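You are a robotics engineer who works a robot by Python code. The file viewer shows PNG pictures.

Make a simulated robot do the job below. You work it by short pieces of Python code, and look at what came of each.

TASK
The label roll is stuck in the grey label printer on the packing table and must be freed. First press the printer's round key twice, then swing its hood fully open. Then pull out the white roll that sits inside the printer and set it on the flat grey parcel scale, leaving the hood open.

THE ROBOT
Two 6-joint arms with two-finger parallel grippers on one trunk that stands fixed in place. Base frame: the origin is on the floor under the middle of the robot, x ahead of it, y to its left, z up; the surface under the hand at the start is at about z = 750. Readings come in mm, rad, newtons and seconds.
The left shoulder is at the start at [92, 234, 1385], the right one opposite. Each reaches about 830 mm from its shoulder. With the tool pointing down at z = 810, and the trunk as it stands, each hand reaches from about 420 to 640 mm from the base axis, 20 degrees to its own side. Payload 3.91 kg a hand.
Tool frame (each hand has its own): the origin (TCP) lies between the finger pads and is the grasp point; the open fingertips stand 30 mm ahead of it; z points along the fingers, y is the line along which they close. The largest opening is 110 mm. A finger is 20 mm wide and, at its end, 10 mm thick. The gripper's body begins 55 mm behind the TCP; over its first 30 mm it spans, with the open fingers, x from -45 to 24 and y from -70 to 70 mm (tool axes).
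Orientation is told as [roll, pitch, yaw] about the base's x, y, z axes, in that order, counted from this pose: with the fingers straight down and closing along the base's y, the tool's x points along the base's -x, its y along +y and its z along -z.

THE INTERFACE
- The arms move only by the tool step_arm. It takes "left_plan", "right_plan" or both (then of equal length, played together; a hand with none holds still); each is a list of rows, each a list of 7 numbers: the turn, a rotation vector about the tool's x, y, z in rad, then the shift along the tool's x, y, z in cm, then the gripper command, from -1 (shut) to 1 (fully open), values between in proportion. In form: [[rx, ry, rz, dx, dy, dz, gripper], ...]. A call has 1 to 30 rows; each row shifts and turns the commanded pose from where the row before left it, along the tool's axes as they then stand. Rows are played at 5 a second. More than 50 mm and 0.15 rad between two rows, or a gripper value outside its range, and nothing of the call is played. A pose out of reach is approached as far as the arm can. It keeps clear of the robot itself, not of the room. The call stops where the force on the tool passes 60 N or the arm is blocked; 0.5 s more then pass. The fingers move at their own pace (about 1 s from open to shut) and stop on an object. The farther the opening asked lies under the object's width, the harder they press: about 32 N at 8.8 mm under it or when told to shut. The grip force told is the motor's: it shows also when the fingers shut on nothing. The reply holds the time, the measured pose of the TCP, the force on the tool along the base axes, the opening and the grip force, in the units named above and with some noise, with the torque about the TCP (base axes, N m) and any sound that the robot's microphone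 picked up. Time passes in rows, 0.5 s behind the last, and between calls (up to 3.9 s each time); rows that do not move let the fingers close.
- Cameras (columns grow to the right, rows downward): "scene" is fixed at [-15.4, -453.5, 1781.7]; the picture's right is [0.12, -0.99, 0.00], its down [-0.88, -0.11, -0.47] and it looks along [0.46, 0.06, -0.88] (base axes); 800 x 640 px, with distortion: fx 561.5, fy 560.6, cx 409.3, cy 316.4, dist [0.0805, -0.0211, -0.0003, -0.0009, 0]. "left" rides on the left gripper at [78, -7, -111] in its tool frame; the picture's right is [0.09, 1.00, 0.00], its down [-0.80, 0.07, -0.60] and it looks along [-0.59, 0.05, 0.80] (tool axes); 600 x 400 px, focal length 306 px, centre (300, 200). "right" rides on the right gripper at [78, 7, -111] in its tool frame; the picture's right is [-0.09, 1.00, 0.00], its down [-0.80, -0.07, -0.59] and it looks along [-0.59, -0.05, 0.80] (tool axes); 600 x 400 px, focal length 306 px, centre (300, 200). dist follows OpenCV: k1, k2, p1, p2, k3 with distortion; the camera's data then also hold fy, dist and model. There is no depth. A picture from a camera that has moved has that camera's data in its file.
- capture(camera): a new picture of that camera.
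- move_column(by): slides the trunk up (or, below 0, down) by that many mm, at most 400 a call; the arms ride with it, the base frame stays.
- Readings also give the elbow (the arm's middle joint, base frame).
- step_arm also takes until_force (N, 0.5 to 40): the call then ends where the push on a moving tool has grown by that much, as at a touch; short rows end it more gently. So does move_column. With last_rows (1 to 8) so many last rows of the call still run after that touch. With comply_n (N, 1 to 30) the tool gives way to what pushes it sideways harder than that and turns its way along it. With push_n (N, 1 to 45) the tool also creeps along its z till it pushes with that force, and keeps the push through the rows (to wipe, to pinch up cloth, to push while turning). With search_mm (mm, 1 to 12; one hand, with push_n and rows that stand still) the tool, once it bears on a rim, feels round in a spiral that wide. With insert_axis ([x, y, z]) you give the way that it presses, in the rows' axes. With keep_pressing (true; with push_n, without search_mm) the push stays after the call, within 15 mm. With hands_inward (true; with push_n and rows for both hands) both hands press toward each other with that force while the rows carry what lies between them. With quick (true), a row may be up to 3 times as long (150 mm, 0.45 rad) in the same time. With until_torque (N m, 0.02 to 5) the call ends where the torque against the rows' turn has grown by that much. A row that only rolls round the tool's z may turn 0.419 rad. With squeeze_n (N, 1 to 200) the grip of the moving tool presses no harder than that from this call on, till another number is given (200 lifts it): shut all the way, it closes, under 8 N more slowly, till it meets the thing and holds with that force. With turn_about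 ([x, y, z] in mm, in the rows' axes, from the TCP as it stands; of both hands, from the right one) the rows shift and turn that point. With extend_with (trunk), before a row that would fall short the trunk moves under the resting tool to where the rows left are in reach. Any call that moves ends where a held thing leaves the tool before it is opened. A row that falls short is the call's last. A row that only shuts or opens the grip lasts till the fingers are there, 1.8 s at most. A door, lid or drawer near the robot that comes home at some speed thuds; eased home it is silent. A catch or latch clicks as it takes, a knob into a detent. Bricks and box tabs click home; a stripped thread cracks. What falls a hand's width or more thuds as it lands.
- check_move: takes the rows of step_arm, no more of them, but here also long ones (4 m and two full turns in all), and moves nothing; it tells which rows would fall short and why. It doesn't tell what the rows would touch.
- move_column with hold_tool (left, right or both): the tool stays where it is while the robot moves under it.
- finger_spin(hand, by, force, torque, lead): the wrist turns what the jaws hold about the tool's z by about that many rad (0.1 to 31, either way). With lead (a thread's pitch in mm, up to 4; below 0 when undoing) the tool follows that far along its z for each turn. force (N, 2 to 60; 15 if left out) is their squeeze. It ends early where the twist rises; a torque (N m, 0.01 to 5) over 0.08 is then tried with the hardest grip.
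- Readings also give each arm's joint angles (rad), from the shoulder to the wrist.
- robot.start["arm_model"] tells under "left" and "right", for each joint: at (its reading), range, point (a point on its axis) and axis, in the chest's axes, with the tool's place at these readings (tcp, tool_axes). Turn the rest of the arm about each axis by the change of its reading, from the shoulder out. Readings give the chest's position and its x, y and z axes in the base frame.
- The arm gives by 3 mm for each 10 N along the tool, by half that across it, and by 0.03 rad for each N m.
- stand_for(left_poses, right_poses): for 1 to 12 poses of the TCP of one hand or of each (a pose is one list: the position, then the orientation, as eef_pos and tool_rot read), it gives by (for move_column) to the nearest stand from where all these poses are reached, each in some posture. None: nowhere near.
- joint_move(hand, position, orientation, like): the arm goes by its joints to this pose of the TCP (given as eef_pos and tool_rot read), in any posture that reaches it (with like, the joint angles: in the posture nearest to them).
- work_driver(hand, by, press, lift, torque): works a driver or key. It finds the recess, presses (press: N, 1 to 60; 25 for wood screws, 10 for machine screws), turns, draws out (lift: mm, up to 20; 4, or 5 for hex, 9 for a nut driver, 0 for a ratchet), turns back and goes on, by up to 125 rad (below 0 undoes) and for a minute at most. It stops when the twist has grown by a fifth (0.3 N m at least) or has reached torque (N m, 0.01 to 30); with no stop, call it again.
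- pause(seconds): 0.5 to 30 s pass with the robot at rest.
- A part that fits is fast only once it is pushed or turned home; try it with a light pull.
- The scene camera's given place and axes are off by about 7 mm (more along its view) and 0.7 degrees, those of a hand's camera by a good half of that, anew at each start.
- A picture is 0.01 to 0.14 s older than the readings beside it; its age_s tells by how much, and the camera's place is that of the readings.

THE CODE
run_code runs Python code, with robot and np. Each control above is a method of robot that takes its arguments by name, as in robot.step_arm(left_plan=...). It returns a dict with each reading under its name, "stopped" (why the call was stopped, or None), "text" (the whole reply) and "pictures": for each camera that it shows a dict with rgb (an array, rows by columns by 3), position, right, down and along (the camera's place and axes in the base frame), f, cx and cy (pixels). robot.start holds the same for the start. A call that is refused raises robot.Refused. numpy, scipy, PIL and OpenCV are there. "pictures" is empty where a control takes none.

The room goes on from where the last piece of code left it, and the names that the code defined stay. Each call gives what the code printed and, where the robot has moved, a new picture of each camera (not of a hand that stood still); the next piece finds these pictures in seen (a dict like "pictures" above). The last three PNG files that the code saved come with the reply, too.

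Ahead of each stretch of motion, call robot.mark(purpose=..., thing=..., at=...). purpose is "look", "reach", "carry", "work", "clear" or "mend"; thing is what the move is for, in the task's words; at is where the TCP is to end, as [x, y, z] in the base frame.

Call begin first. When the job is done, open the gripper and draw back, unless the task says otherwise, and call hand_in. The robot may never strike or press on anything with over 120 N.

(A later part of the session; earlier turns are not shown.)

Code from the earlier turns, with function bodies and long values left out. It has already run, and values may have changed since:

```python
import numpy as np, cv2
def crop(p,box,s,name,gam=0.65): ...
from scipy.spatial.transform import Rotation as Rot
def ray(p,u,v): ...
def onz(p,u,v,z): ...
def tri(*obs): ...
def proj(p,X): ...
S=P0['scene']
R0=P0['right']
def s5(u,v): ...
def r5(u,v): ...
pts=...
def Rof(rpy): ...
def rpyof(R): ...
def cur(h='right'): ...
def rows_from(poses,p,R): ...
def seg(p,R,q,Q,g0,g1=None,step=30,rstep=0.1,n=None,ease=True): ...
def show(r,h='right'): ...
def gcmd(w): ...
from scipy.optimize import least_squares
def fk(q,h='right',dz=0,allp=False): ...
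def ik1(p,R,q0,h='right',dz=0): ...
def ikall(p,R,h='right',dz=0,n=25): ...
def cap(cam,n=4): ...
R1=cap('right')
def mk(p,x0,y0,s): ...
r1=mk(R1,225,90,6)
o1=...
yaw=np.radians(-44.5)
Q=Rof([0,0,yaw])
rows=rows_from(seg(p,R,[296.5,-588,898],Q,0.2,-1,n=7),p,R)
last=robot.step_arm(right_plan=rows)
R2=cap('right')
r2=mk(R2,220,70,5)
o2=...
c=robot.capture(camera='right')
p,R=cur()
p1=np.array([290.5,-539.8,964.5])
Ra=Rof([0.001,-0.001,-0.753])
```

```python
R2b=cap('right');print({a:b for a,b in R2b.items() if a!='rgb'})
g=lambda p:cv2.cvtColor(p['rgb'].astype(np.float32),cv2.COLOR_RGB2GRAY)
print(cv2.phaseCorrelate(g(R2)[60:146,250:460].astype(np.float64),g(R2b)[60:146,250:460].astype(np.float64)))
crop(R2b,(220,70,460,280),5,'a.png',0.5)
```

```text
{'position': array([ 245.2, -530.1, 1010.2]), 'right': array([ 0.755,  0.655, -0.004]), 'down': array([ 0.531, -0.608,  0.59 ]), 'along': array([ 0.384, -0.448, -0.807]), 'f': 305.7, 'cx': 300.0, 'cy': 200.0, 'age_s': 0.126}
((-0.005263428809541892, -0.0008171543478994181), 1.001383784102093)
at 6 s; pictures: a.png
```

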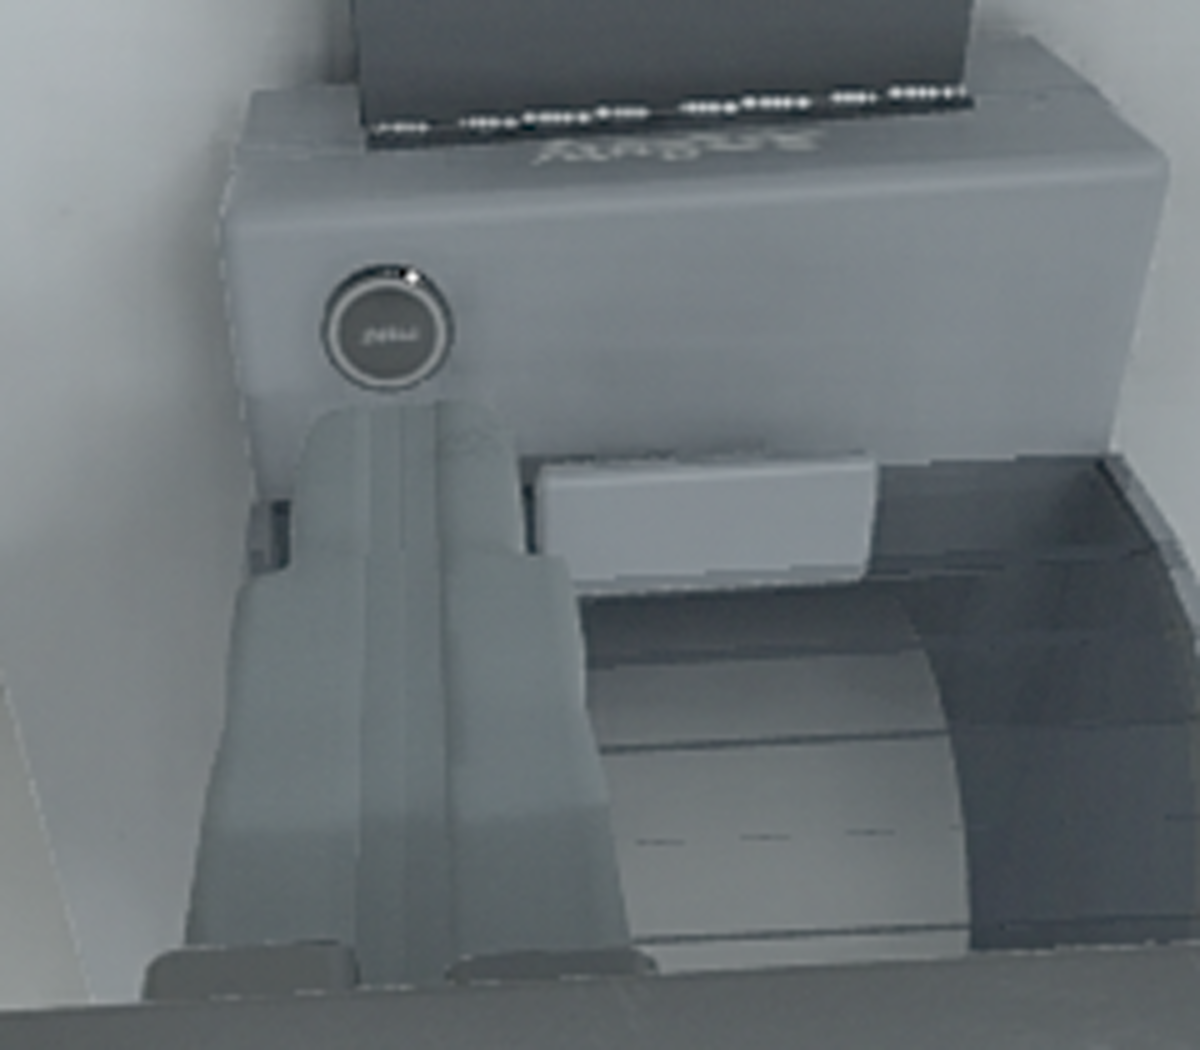

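```python
last=robot.pause(seconds=0.5);show(last)
R2b=cap('right');print({a:b for a,b in R2b.items() if a!='rgb'})
print(cv2.phaseCorrelate(g(R2)[60:146,250:460].astype(np.float64),g(R2b)[60:146,250:460].astype(np.float64)))
crop(R2b,(220,70,460,280),5,'a.png',0.5)
```

```text
t 6.1 stopped None
  eef_pos [294.8, -588.7, 899.5]
  tool_rot [-0.003, 0.005, -0.767]
  contact_force [-0.5, 0.6, 0.2]
  torque [-0.01, -0.02, -0.01]
  gripper_width 0.0
  grip_force 24.7
  joint angles [-0.265, 0.984, 0.0, 1.463, 1.019, -1.258, 0.606]
  elbow [29.1, -528.7, 1190.9]
{'position': array([ 245.4, -530.1, 1010.3]), 'right': array([ 0.755,  0.655, -0.005]), 'down': array([ 0.531, -0.608,  0.591]), 'along': array([ 0.384, -0.449, -0.807]), 'f': 305.7, 'cx': 300.0, 'cy': 200.0, 'age_s': 0.101}
((0.1758586646915603, -0.827505469961352), 0.7789800663240932)
at 6 s; pictures: scene, a.png
```

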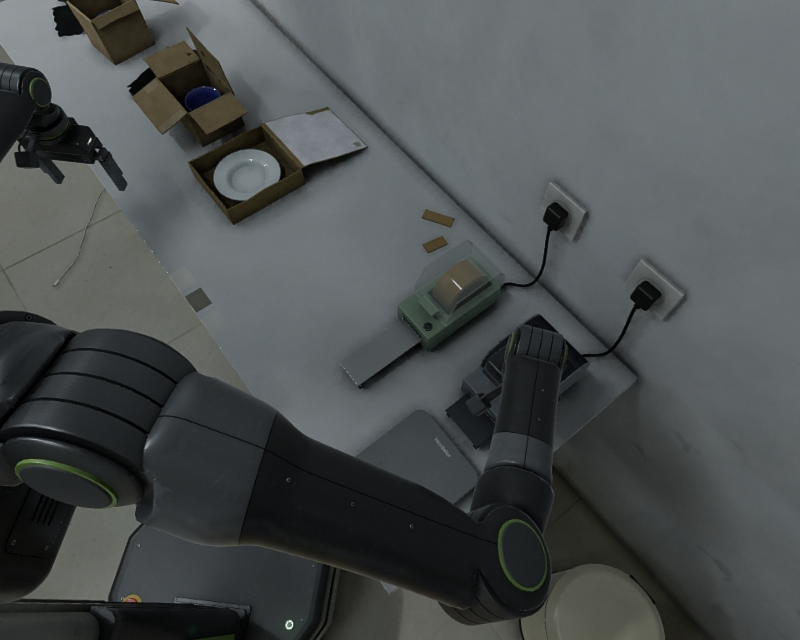

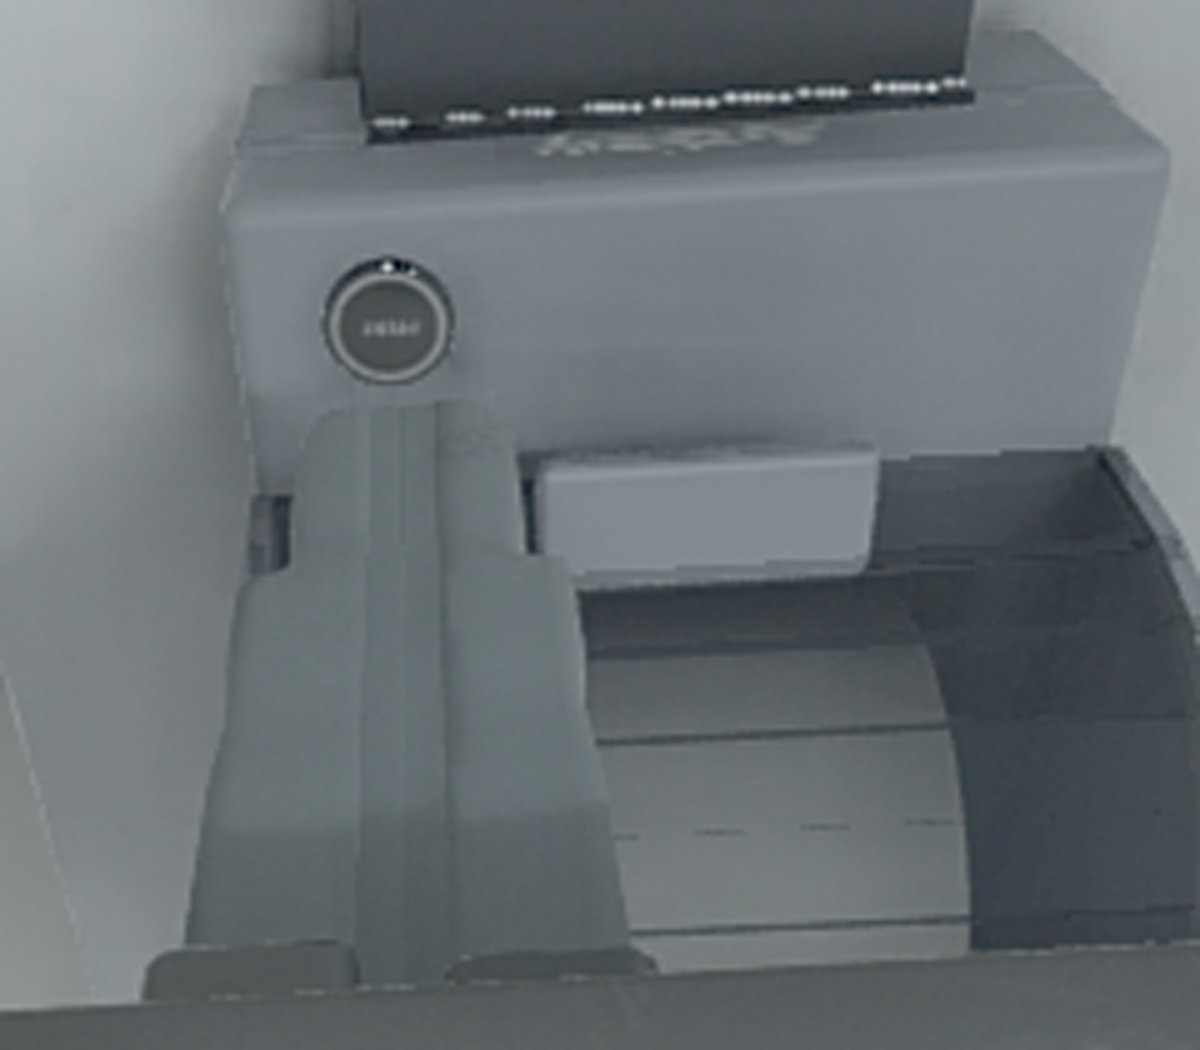

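```python
r2=mk(R2b,220,70,5)
o2={'key':(389,328),'tab_fr':(540,465),'tab_fl':(879,451),'tab_bl':(869,572),'deck_fr':(226,220),'deck_fl':(1167,157),'deck_br':(253,496),'deck_bl':(1114,447),'bot_fl':(1033,31),'bot_fr':(253,86)}
o1.update({'bot_fl':(865,55),'bot_fr':(153,92)})
o0={k:v[1] for k,v in pts.items() if k not in('tray_fl','roll_fl')};o0['bot_fl']=(921,296)
os_={k:v[0] for k,v in pts.items() if k not in('tray_fl','roll_fl')};os_['bot_fr']=(428,750);os_['bot_fl']=(205,495)
views=[('s',S,{k:s5(*v)[1:] for k,v in os_.items()}),('h',R0,{k:r5(*v)[1:] for k,v in o0.items()}),('h',R1,{k:r1(*v)[1:] for k,v in o1.items()}),('h',R2b,{k:r2(*v)[1:] for k,v in o2.items()})]
def adj(p,e):
    M=np.array([p['right'],p['down'],p['along']]).T
    M2=M@Rot.from_rotvec(e[3:]).as_matrix()
    q=dict(p);q['position']=np.array(p['position'])+M@e[:3];q['right'],q['down'],q['along']=M2.T;return q
Rs=Rof(robot.start['right_tool_rot']);ps_=np.array(robot.start['right_eef_pos'])
camT={'position':np.array([78.6,7,-111]),'right':Rs.T@R0['right'],'down':Rs.T@R0['down'],'along':Rs.T@R0['along'],'f':305.7,'cx':300,'cy':200}
print(Rs.T@(R0['position']-ps_))
fobs=[((10,-55),(189.2,159.6)),((-10,-55),(199.5,192.5)),((10,55),(416,142)),((-10,55),(410.5,175.5)),((10,0),(300,150.5))]
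names=['x0','y0','psi','W','H','Ld','kb','kl','kz','tb0','tb1','tw','tz','Lb','Hz','zb','tipz','tipw']
init=dict(x0=315,y0=-550,psi=-0.79,W=60,H=820,Ld=42,kb=18,kl=-40,kz=3,tb0=26,tb1=42,tw=21,tz=842,Lb=180,Hz=840,zb=753,tipz=30,tipw=0)
def model(m):
    b=np.array([np.cos(m['psi']),np.sin(m['psi']),0]);l=np.array([-b[1],b[0],0]);O=np.array([m['x0'],m['y0'],0])
    P=lambda a,c,z:O+a*b+c*l+[0,0,z]
    W=m['W']
    return {'key':P(m['kb'],m['kl'],m['H']+m['kz']),'tab_fr':P(m['tb0'],-m['tw'],m['tz']),'tab_fl':P(m['tb0'],m['tw'],m['tz']),'tab_br':P(m['tb1'],-m['tw'],m['tz']),'tab_bl':P(m['tb1'],m['tw'],m['tz']),
    'deck_fr':P(1,-W+1,m['H']-1),'deck_fl':P(1,W-1,m['H']-1),'deck_br':P(m['Ld'],-W,m['H']),'deck_bl':P(m['Ld'],W,m['H']),'hood_br':P(m['Lb'],-W,m['Hz']),'hood_bl':P(m['Lb'],W,m['Hz']),'bot_fl':P(1,W-1,m['zb']),'bot_fr':P(1,-W+1,m['zb'])}
def solve(tipsig=1.5,extra=None):
    n=len(names)
    def res(x):
        m=dict(zip(names,x[:n]));M=model(m);eh=x[n:n+6];r=[]
        r+=list(eh/np.r_[[2.5]*3,[0.005]*3])
        for i,(t,p,ob) in enumerate(views):
            e=x[n+6+6*i:n+12+6*i]
            if t=='s': q=adj(p,e);r+=list(e/np.r_[5,5,8,[0.009]*3])
            else: q=adj(adj(p,eh),e);r+=list(e/np.r_[[0.6]*3,[0.002]*3])
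            for k,uv in ob.items(): r+=list((proj(q,M[k])-np.array(uv)-0.5)/(0.4 if k=='key' else 0.9))
        q=adj(camT,eh)
        for (a,c),uv in fobs: r+=list((proj(q,[a*0.95,c+np.sign(c)*m['tipw'],m['tipz']])-np.array(uv)-0.5)/1.0)
        r+=[(m['zb']-753)/3,(m['kz']-3)/1.5,(m['tipz']-30)/tipsig,m['tipw']/0.7]
        if extra: r+=extra(m)
        return np.array(r)
    s=least_squares(res,np.r_[[init[k] for k in names],np.zeros(6+6*len(views))],x_scale='jac')
    sd=np.sqrt(np.diag(np.linalg.inv(s.jac.T@s.jac)))
    m=dict(zip(names,s.x[:n]));print('cost',s.cost,len(s.fun));print({k:(round(float(v),2),round(float(d),2)) for (k,v),d in zip(m.items(),sd)});print(s.x[n:].reshape(-1,6));print('key',model(m)['key'])
    return m,s.x[n:].reshape(-1,6)
m,E=solve(8);m,E=solve(1)
```

```text
[  78.989    6.911 -110.972]
cost 26.217518675168087 136
{'x0': (317.56, 1.06), 'y0': (-557.35, 1.04), 'psi': (-0.79, 0.0), 'W': (61.88, 0.43), 'H': (813.25, 2.23), 'Ld': (43.08, 0.57), 'kb': (16.09, 0.67), 'kl': (-40.45, 0.38), 'kz': (3.2, 1.25), 'tb0': (28.32, 0.9), 'tb1': (46.75, 1.01), 'tw': (21.74, 0.3), 'tz': (835.55, 2.49), 'Lb': (180.35, 2.5), 'Hz': (855.31, 3.87), 'zb': (755.92, 2.33), 'tipz': (23.67, 2.42), 'tipw': (-0.09, 0.57)}
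[[-0.542 -1.369  2.12  -0.004 -0.003 -0.001]
 [ 1.761  2.452 -2.079 -0.008  0.007  0.009]
 [ 0.046  0.118 -0.166 -0.    -0.    -0.001]
 [-0.627  0.416  0.305 -0.002 -0.002 -0.   ]
 [ 0.636 -0.581 -0.038  0.001  0.002  0.001]]
key [ 300.212 -597.273  816.445]
cost 29.135983453550185 136
{'x0': (316.51, 0.97), 'y0': (-556.3, 0.94), 'psi': (-0.79, 0.0), 'W': (61.63, 0.42), 'H': (810.83, 1.99), 'Ld': (42.93, 0.56), 'kb': (16.04, 0.67), 'kl': (-40.28, 0.38), 'kz': (3.2, 1.24), 'tb0': (28.34, 0.89), 'tb1': (46.71, 1.01), 'tw': (21.67, 0.3), 'tz': (832.84, 2.22), 'Lb': (180.04, 2.49), 'Hz': (852.56, 3.7), 'zb': (753.97, 2.18), 'tipz': (29.06, 0.93), 'tipw': (0.58, 0.5)}
[[-0.701 -4.243  4.369 -0.004 -0.002 -0.001]
 [ 1.608  3.119  1.2   -0.01   0.006  0.01 ]
 [ 0.085  0.129 -0.122 -0.     0.    -0.001]
 [-0.7    0.454  0.307 -0.002 -0.002 -0.   ]
 [ 0.654 -0.542 -0.142  0.001  0.002  0.001]]
key [ 299.251 -596.079  814.025]
at 6 s; pictures: none, as the robot has not moved
```

```python
yaw=-0.79;Q=Rof([0,0,yaw])
p,R=cur()
last=robot.step_arm(right_plan=rows_from(seg(p,R,[299.5,-596.4,855],Q,-1,n=4),p,R));show(last)
p,R=cur()
robot.mark(purpose='work',thing="the printer's round key (first press)",at=[299.6,-596.5,842])
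rows=[[0,0,0,0,0,0.2,-1]]*13+[[0,0,0,0,0,-0.5,-1]]*2
last=robot.step_arm(right_plan=rows,until_force=7,last_rows=2);print(last['text'])
R3=cap('right',2);crop(R3,(200,20,500,280),4,'a.png',0.5)
```

```text
t 7.1 stopped None
  eef_pos [301.5, -595.0, 855.7]
  tool_rot [0.001, 0.0, -0.792]
  contact_force [0.7, -0.5, 0.3]
  torque [0.01, -0.01, 0.02]
  gripper_width 0.0
  grip_force 24.8
  joint angles [-0.187, 0.88, 0.0, 1.288, 0.944, -1.211, 0.513]
  elbow [41.7, -503.7, 1158.1]
time: 10.3
left_eef_pos: [642.0, 234.7, 931.0]
left_tool_rot: [0.002, 0.001, -0.002]
left_contact_force: [0.2, 0.1, 0.1]
left_torque: [-0.01, 0.0, 0.01]
left_gripper_width: 110.1
left_grip_force: 0.2
left_joint angles: [0.77, 0.138, 0.0, 0.801, 0.169, -1.553, 0.077]
left_elbow: [346.8, 253.6, 1146.5]
right_eef_pos: [302.0, -594.6, 851.4]
right_tool_rot: [-0.001, 0.0, -0.792]
right_contact_force: [0.4, -0.6, -0.4]
right_torque: [0.0, 0.03, -0.01]
right_gripper_width: 0.0
right_grip_force: 24.6
right_joint angles: [-0.18, 0.871, 0.0, 1.276, 0.935, -1.208, 0.508]
right_elbow: [45.4, -502.3, 1155.1]
right joints allow a turn about the tool's z of: [2.443, -3.491]
a touch in row 10; it went on from row 14
trunk travel left (down, up): [-875.0, 65.0]
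chest position: [5.1, -2.6, 1380.6]
chest axes: [[1.0, 0.0, -0.0034], [0.0, 1.0, 0.0016], [0.0034, -0.0016, 1.0]]
heard: click
at 10 s; pictures: scene, right, a.png
```

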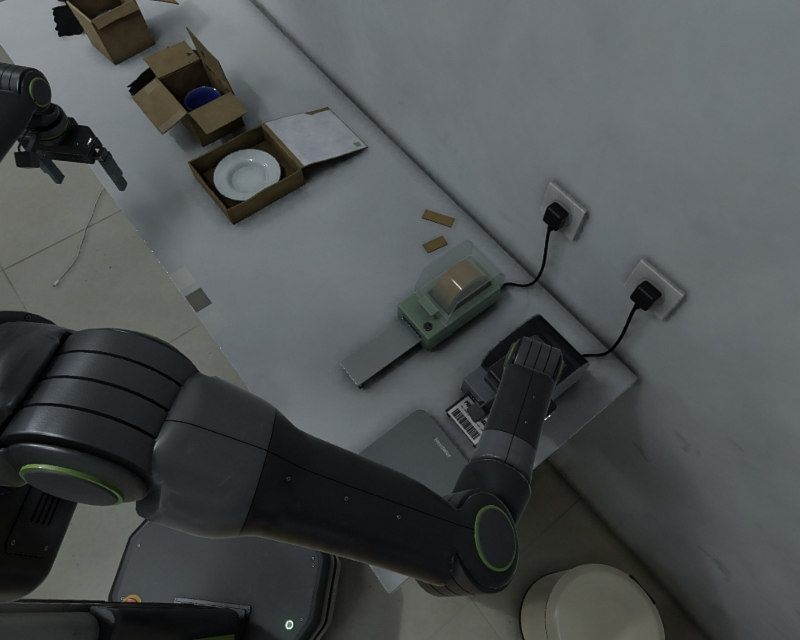

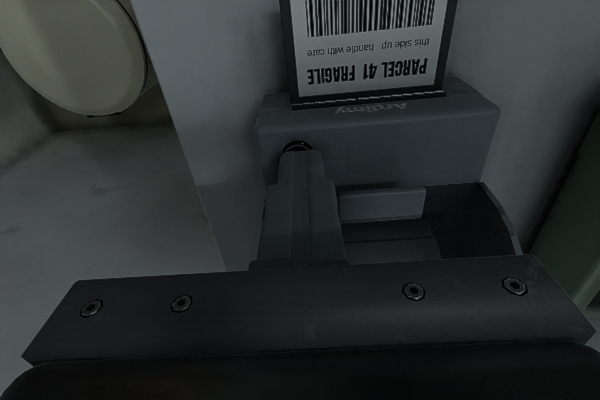

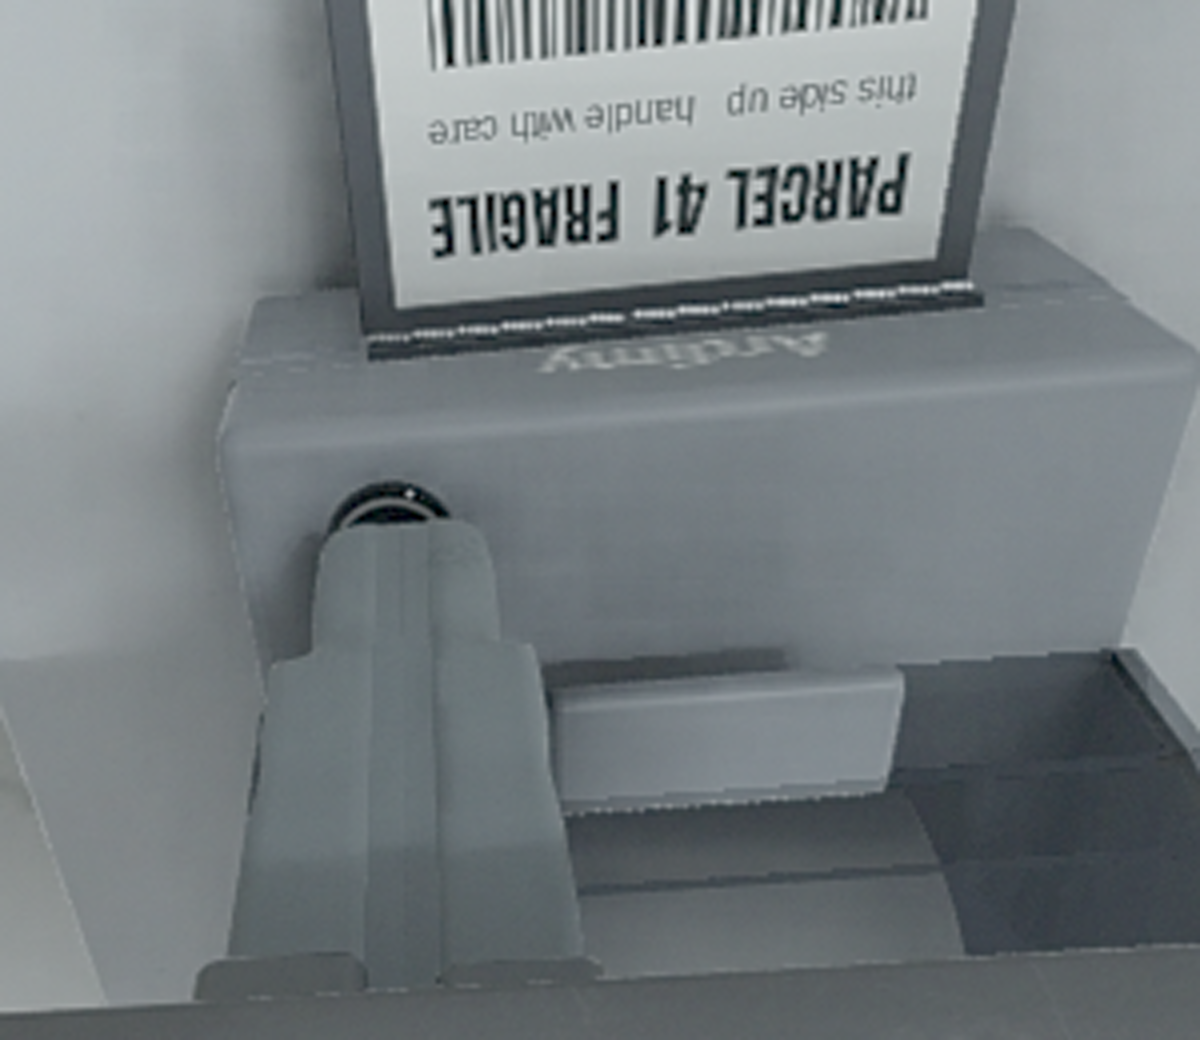

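```python
robot.mark(purpose='work',thing="the printer's round key (second press)",at=[301.5,-595,841.5])
rows=[[0,0,0,0,0,0.2,-1]]*11+[[0,0,0,0,0,-0.8,-1]]*2
last=robot.step_arm(right_plan=rows,until_force=7,last_rows=2);print(last['text'])
R4=cap('right',2);crop(R4,(200,0,540,280),4,'a.png',0.5)
S4=cap('scene',3);crop(S4,(420,290,620,470),5,'b.png')
```

```text
time: 13.3
left_eef_pos: [642.0, 234.6, 930.9]
left_tool_rot: [0.002, 0.001, -0.002]
left_contact_force: [-0.5, 0.4, -0.4]
left_torque: [-0.03, 0.02, 0.01]
left_gripper_width: 110.1
left_grip_force: 0.1
left_joint angles: [0.77, 0.138, 0.0, 0.801, 0.169, -1.553, 0.077]
left_elbow: [346.8, 253.6, 1146.5]
right_eef_pos: [300.7, -595.9, 856.0]
right_tool_rot: [-0.001, 0.0, -0.792]
right_contact_force: [-0.6, 0.6, 0.3]
right_torque: [0.01, -0.03, 0.0]
right_gripper_width: 0.0
right_grip_force: 24.4
right_joint angles: [-0.188, 0.883, 0.0, 1.293, 0.946, -1.215, 0.517]
right_elbow: [43.5, -507.4, 1161.9]
right joints allow a turn about the tool's z of: [2.443, -3.491]
a touch in row 8; it went on from row 12
trunk travel left (down, up): [-875.0, 65.0]
chest position: [5.1, -2.8, 1380.7]
chest axes: [[1.0, 0.0, -0.0034], [0.0, 1.0, 0.0017], [0.0034, -0.0017, 1.0]]
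heard: click
at 13 s; pictures: scene, right, a.png, b.png
```

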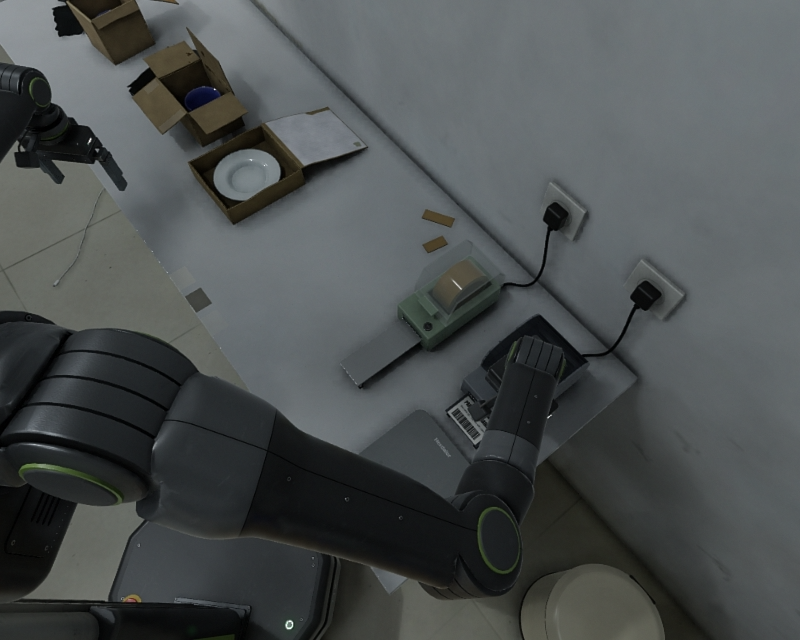

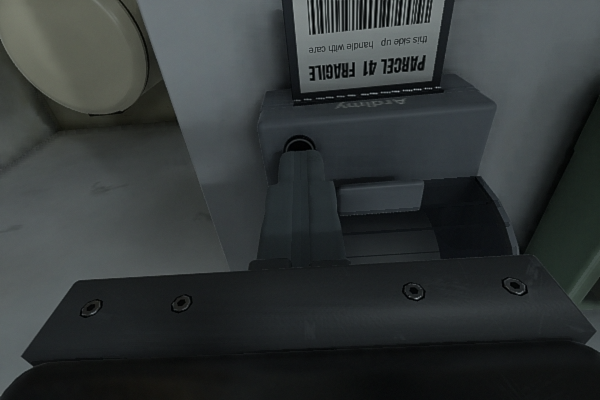

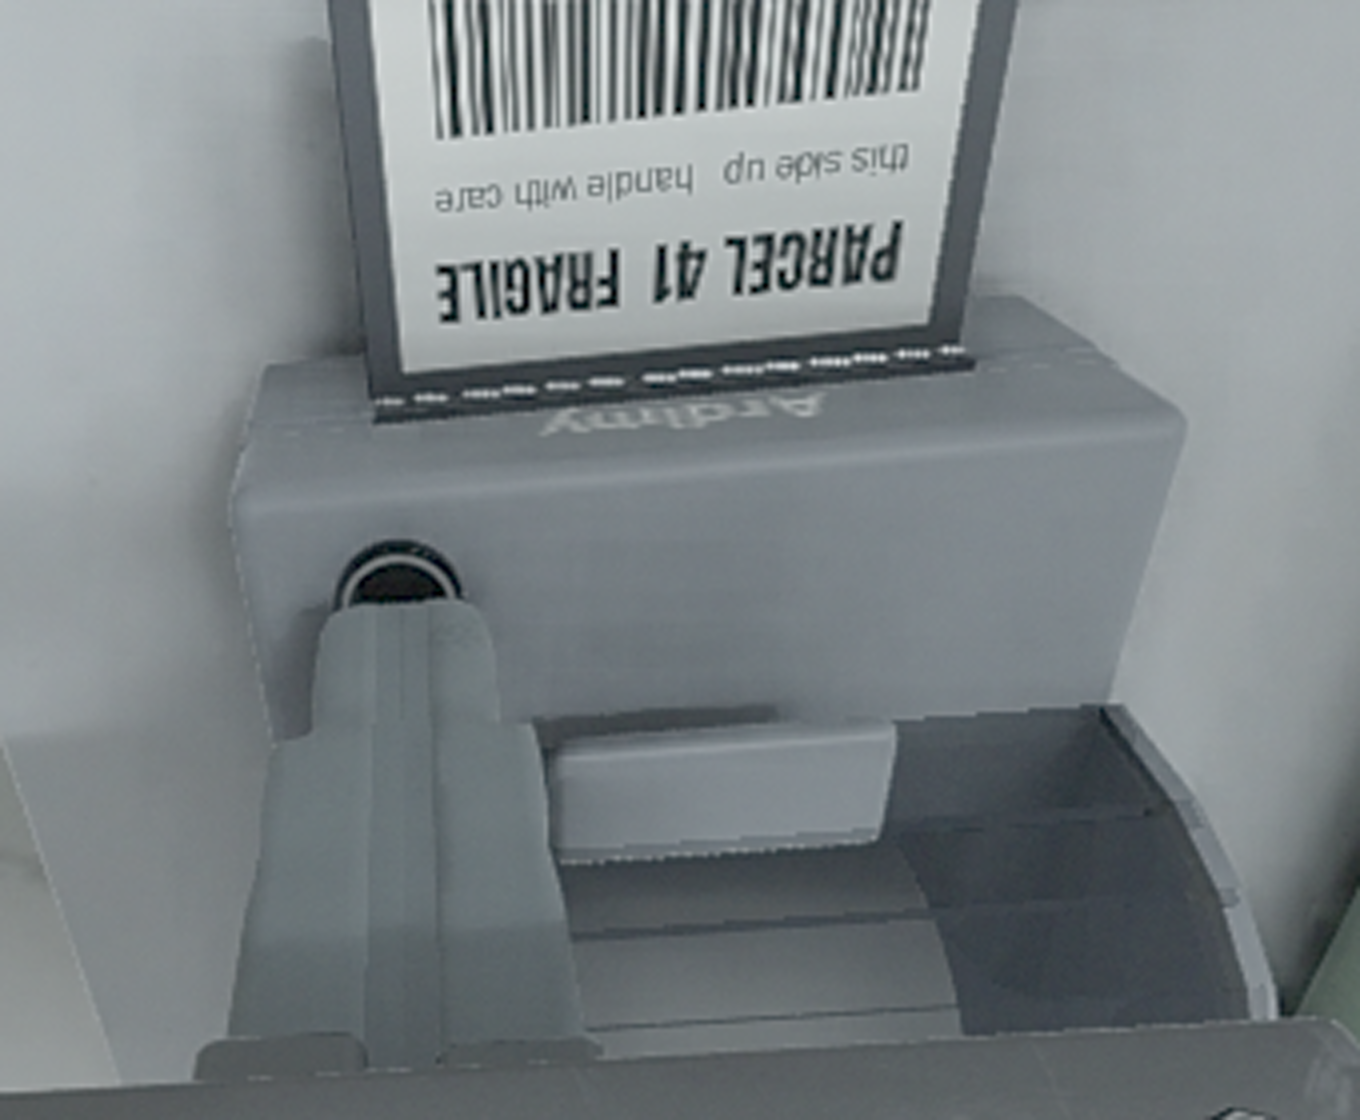

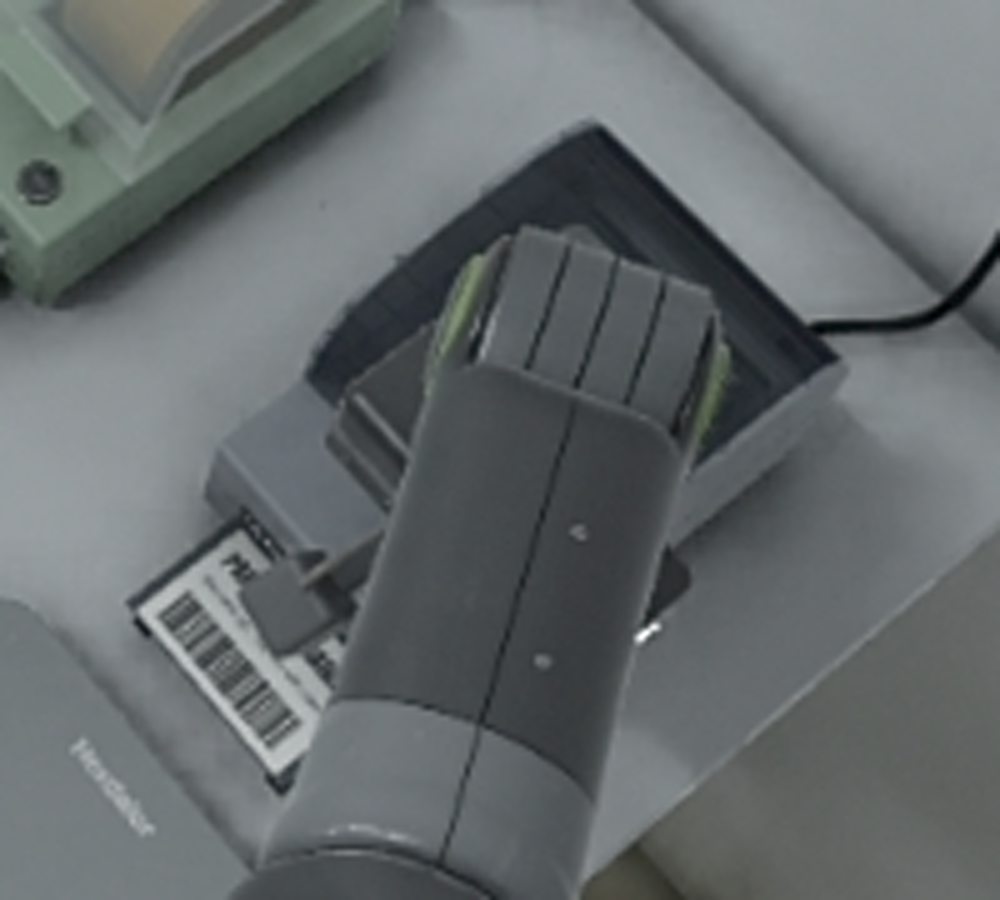

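```python
r4=mk(R4,200,0,4)
o4={'tab_fr':(553,752),'tab_fl':(897,727),'tab_bl':(882,838),'tab_br':(556,860),'deck_fr':(234,506),'deck_fl':(1184,424),'deck_bl':(1116,703),'bot_fl':(1022,296),'bot_fr':(266,366)}
views.append(('h',R4,{k:r4(*v)[1:] for k,v in o4.items()}))
m,E=solve(1.5,lambda m:[(m['H']+m['tipz']-840)/1.5])
eh=E[0]
Sa=adj(S,E[1]);R0a=adj(adj(R0,eh),E[2]);R1a=adj(adj(R1,eh),E[3]);R2a=adj(adj(R2b,eh),E[4]);R4a=adj(adj(R4,eh),E[5])
bb=np.array([np.cos(m['psi']),np.sin(m['psi']),0]);ll=np.array([-bb[1],bb[0],0]);O=np.array([m['x0'],m['y0'],0]);zz=np.array([0,0,1.])
PW=lambda a,c,z:O+a*bb+c*ll+z*zz
PL=lambda X:np.array([(X-O)@bb,(X-O)@ll,X[2]])
def onl(p,u,v,c):
    o,d=ray(p,u,v);t=(c-(o-O)@ll)/(d@ll);return PL(o+t*d)
W=m['W']
print('psi',m['psi'])
print('R0 right edge');
for uv in [(415,160),(345,198),(318,228),(285,262),(255,305),(225,360),(197,430),(172,490),(157,545),(165,572),(178,582)]: print(onl(R0a,*r5(*uv)[1:],-W))
print('R4 left edge')
for uv in [(1120,705),(1195,800),(1237,890),(1275,990)]: print(onl(R4a,*r4(*uv)[1:],W))
print('scene left edge')
for uv in [(306,379),(313,345),(335,308),(398,255),(485,188),(565,128),(590,119),(600,124)]: print(onl(Sa,*s5(*uv)[1:],W))
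print('scene right side')
for uv in [(538,627),(550,605),(838,360),(848,370),(825,415),(800,445),(428,750)]: print(onl(Sa,*s5(*uv)[1:],-W))
print('wall',PL(onz(Sa,637,377,750)),PL(onz(Sa,440,190,750)),PL(onz(Sa,390,593,750)))
crop(S,(490,300,610,440),8,'a.png',0.5)
crop(R0,(50,70,190,180),8,'b.png',0.45)
```

```text
cost 36.586735297284804 161
{'x0': (317.06, 0.7), 'y0': (-556.37, 0.69), 'psi': (-0.79, 0.0), 'W': (61.65, 0.34), 'H': (811.48, 1.47), 'Ld': (42.84, 0.44), 'kb': (15.99, 0.64), 'kl': (-40.27, 0.33), 'kz': (3.22, 1.23), 'tb0': (28.15, 0.67), 'tb1': (46.3, 0.78), 'tw': (21.64, 0.23), 'tz': (833.8, 1.68), 'Lb': (179.71, 2.39), 'Hz': (853.69, 3.44), 'zb': (755.5, 1.69), 'tipz': (28.34, 1.24), 'tipw': (0.47, 0.45)}
[[-0.612 -4.291  4.084 -0.007 -0.003 -0.   ]
 [ 1.528  3.153  1.194 -0.009  0.006  0.01 ]
 [ 0.073  0.037 -0.179  0.     0.    -0.001]
 [-0.513  0.419  0.286 -0.002 -0.002 -0.   ]
 [ 0.879 -0.44  -0.243  0.001  0.002  0.001]
 [-0.326 -0.016  0.188 -0.001 -0.001 -0.   ]]
key [ 299.762 -596.094  814.7  ]
psi -0.7887342204555003
R0 right edge
[ 41.006 -61.654 812.602]
[ 46.411 -61.654 845.729]
[ 53.751 -61.654 854.206]
[ 61.592 -61.654 864.926]
[ 72.967 -61.654 872.035]
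[ 88.899 -61.654 876.765]
[111.663 -61.654 877.529]
[131.865 -61.654 878.76 ]
[153.261 -61.654 875.501]
[168.825 -61.654 864.774]
[178.119 -61.654 854.319]
R4 left edge
[ 42.218  61.654 812.101]
[ 43.163  61.654 833.675]
[ 47.641  61.654 846.42 ]
[ 53.311  61.654 858.128]
scene left edge
[ 42.044  61.654 814.241]
[ 40.077  61.654 849.253]
[ 46.759  61.654 872.775]
[ 75.499  61.654 878.709]
[116.999  61.654 880.018]
[156.32   61.654 879.485]
[172.005  61.654 867.874]
[181.4    61.654 852.714]
scene right side
[ 35.29  -61.654 836.498]
[ 33.835 -61.654 863.817]
[163.441 -61.654 885.238]
[185.226 -61.654 843.758]
[199.955 -61.654 777.151]
[196.591 -61.654 750.886]
[  0.025 -61.654 757.632]
wall [ 285.678 -126.573  750.   ] [283.159 464.731 750.   ] [-315.521 -127.766  750.   ]
at 13 s; pictures: a.png, b.png
```

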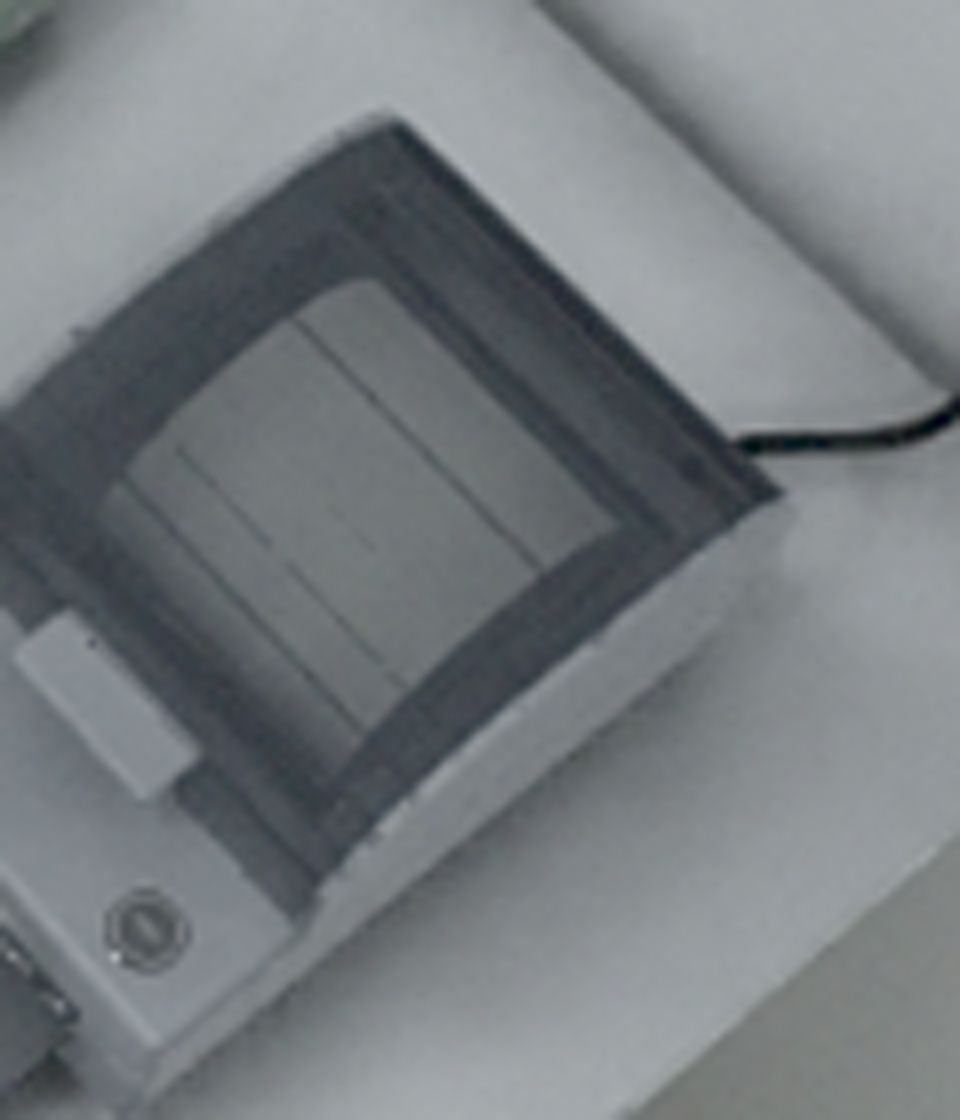

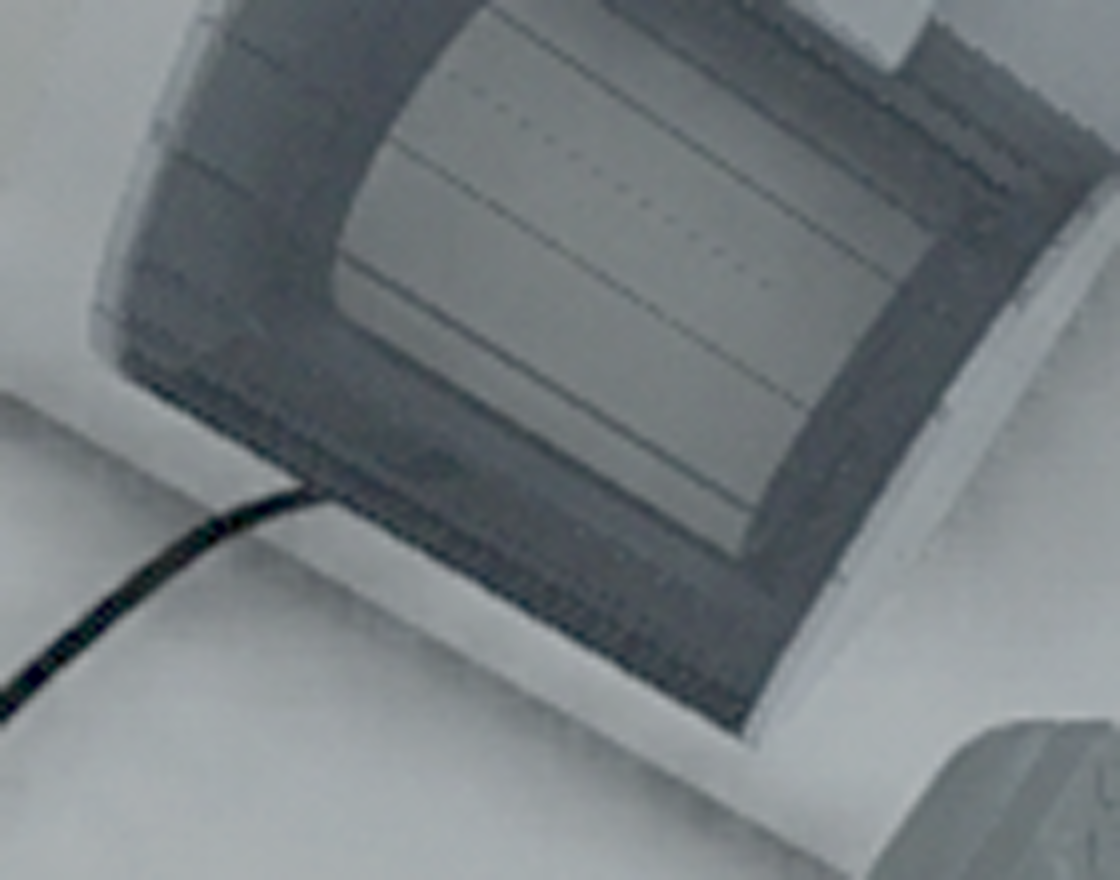

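```python
def Ra_(al):
    a=np.radians(al);z=np.sin(a)*bb-np.cos(a)*zz;return np.array([np.cross(ll,z),ll,z]).T
cT=np.array([3,0,23.5])   # pivot point in tool frame
def tabpose(th,al,hinge=(188,812),c0=(32.5,831)):
    t=np.radians(th);v=np.array(c0)-hinge
    c=np.array(hinge)+[v[0]*np.cos(t)+v[1]*np.sin(t),-v[0]*np.sin(t)+v[1]*np.cos(t)]
    R=Ra_(al);return PW(c[0],0,c[1])-R@cT,R
q=np.array(last['right_joint angles'])
for th,al in [(0,20),(0,40),(0,55),(0,65),(15,58),(30,52),(45,45),(60,38),(75,32),(90,26),(105,20)]:
    p_,R_=tabpose(th,al);q,e=ik1(p_,R_,q);print(th,al,PL(p_).round(),q,round(e,4),fk(q,allp=True)[2][3].round(),'cam',PL(p_+R_@[78,7,-111]).round())
p,R=cur();tip0=PL(p+R@[0,0,30]);print(tip0)
pg,Rg=tabpose(0,63);pre=pg-Rg[:,2]*24;tip1=PL(pre+Rg@[0,0,30]);print(tip1)
poses=[];n=12
for i in range(1,n+1):
    t=i/n;s=0.45*t+0.55*(0.5-0.5*np.cos(np.pi*t))
    tip=tip0+(tip1-tip0)*s+np.array([-8,0,10])*np.sin(np.pi*t**0.7)
    R_=Ra_(63*s);poses.append((PW(*tip)-R_@[0,0,30],R_,-1 if t<0.3 else gcmd(64*min(1,(t-0.25)/0.5))))
rows=rows_from(poses,p,R);print(np.array(rows));print(robot.check_move(right_plan=rows)['text'])
```

```text
0 20 [ 27.  -0. 854.] [-0.245  0.773  0.     1.469  0.551 -0.995  0.76 ] 0.0 [  23. -478. 1134.] cam [-84.   7. 932.]
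0 40 [ 20.   0. 851.] [-0.353  0.647  0.     1.543  0.025 -0.738  1.061] 0.0 [ -18. -442. 1114.] cam [-111.    7.  886.]
0 55 [ 15.  -0. 847.] [-0.382  0.532  0.     1.483 -0.551 -0.573  1.453] 0.0 [ -32. -408. 1096.] cam [-121.    7.  847.]
0 65 [ 12.  -0. 844.] [-0.374  0.462  0.     1.389 -1.065 -0.533  1.868] 0.0 [ -32. -387. 1084.] cam [-121.    7.  820.]
15 58 [ 24.   0. 886.] [-0.414  0.587  0.     1.595 -0.535 -0.642  1.465] 0.0 [ -40. -424. 1109.] cam [-111.    7.  878.]
30 52 [ 46.  -0. 923.] [-0.404  0.739  0.     1.699 -0.187 -0.77   1.294] 0.0 [ -29. -466. 1139.] cam [-89.   7. 930.]
45 45 [ 77.  -0. 954.] [-0.349  0.901  0.     1.708  0.144 -0.866  1.174] 0.0 [  -1. -507. 1173.] cam [-57.   7. 977.]
60 38 [115.  -0. 977.] [-0.246  1.015  0.     1.616  0.45  -0.926  1.012] 0.0 [  35. -531. 1198.] cam [ -15.    7. 1016.]
75 32 [156.  -0. 989.] [-0.094  1.049  0.     1.437  0.671 -0.989  0.795] 0.0 [  77. -539. 1205.] cam [  31.    7. 1041.]
90 26 [199.  -0. 990.] [ 0.113  1.022  0.     1.164  0.794 -1.068  0.541] 0.0 [ 131. -533. 1201.] cam [  81.    7. 1056.]
105 20 [241.  -0. 980.] [ 0.396  0.963  0.     0.739  0.808 -1.102  0.248] 0.0 [ 208. -515. 1209.] cam [ 130.    7. 1058.]
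[ 16.511 -39.493 826.   ]
[ 18.269  -0.    841.618]
[[-0.001 -0.052 -0.003  0.566  0.18  -0.594 -1.   ]
 [ 0.    -0.071 -0.     0.389  0.257 -0.36  -1.   ]
 [ 0.    -0.089  0.     0.337  0.321 -0.273 -1.   ]
 [-0.    -0.104 -0.     0.301  0.373 -0.199 -0.806]
 [-0.    -0.114 -0.     0.273  0.41  -0.126 -0.612]
 [-0.    -0.119  0.     0.252  0.429 -0.055 -0.418]
 [ 0.    -0.119 -0.     0.237  0.429  0.014 -0.224]
 [-0.    -0.114  0.     0.226  0.41   0.075 -0.03 ]
 [-0.    -0.104 -0.     0.217  0.373  0.125  0.164]
 [-0.    -0.089 -0.     0.207  0.321  0.161  0.164]
 [-0.    -0.071  0.     0.193  0.257  0.184  0.164]
 [ 0.    -0.052 -0.     0.173  0.185  0.195  0.164]]
every row is in reach
at 13 s; pictures: scene
```

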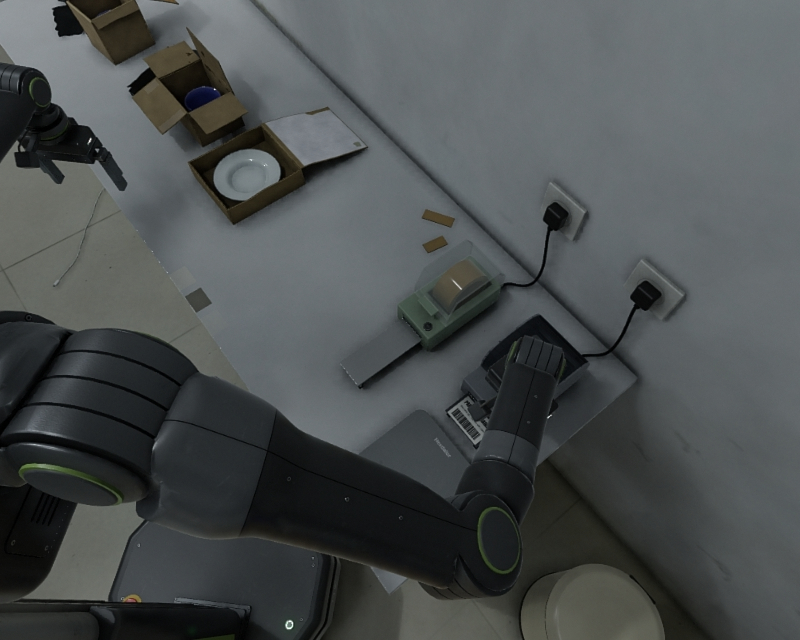

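```python
robot.mark(purpose='reach',thing="the tab of the printer's hood",at=pg.round(1).tolist())
last=robot.step_arm(right_plan=rows);show(last)
p,R=cur();print(PL(p),PL(pre),Rot.from_matrix(Rg.T@R).as_rotvec())
R5=cap('right',3);crop(R5,(150,40,450,280),4,'a.png',0.5)
```

```text
t 16.1 stopped None
  eef_pos [310.9, -551.5, 855.8]
  tool_rot [0.01, -1.105, -0.796]
  contact_force [-0.5, -0.1, 0.8]
  torque [0.03, 0.01, 0.04]
  gripper_width 64.1
  grip_force 0.2
  joint angles [-0.445, 0.457, 0.0, 1.515, -0.949, -0.569, 1.752]
  elbow [-57.3, -383.7, 1093.2]
[ -7.8    -0.936 855.8  ] [ -8.461  -0.    855.238] [-0.004 -0.005  0.003]
at 16 s; pictures: scene, right, a.png
```

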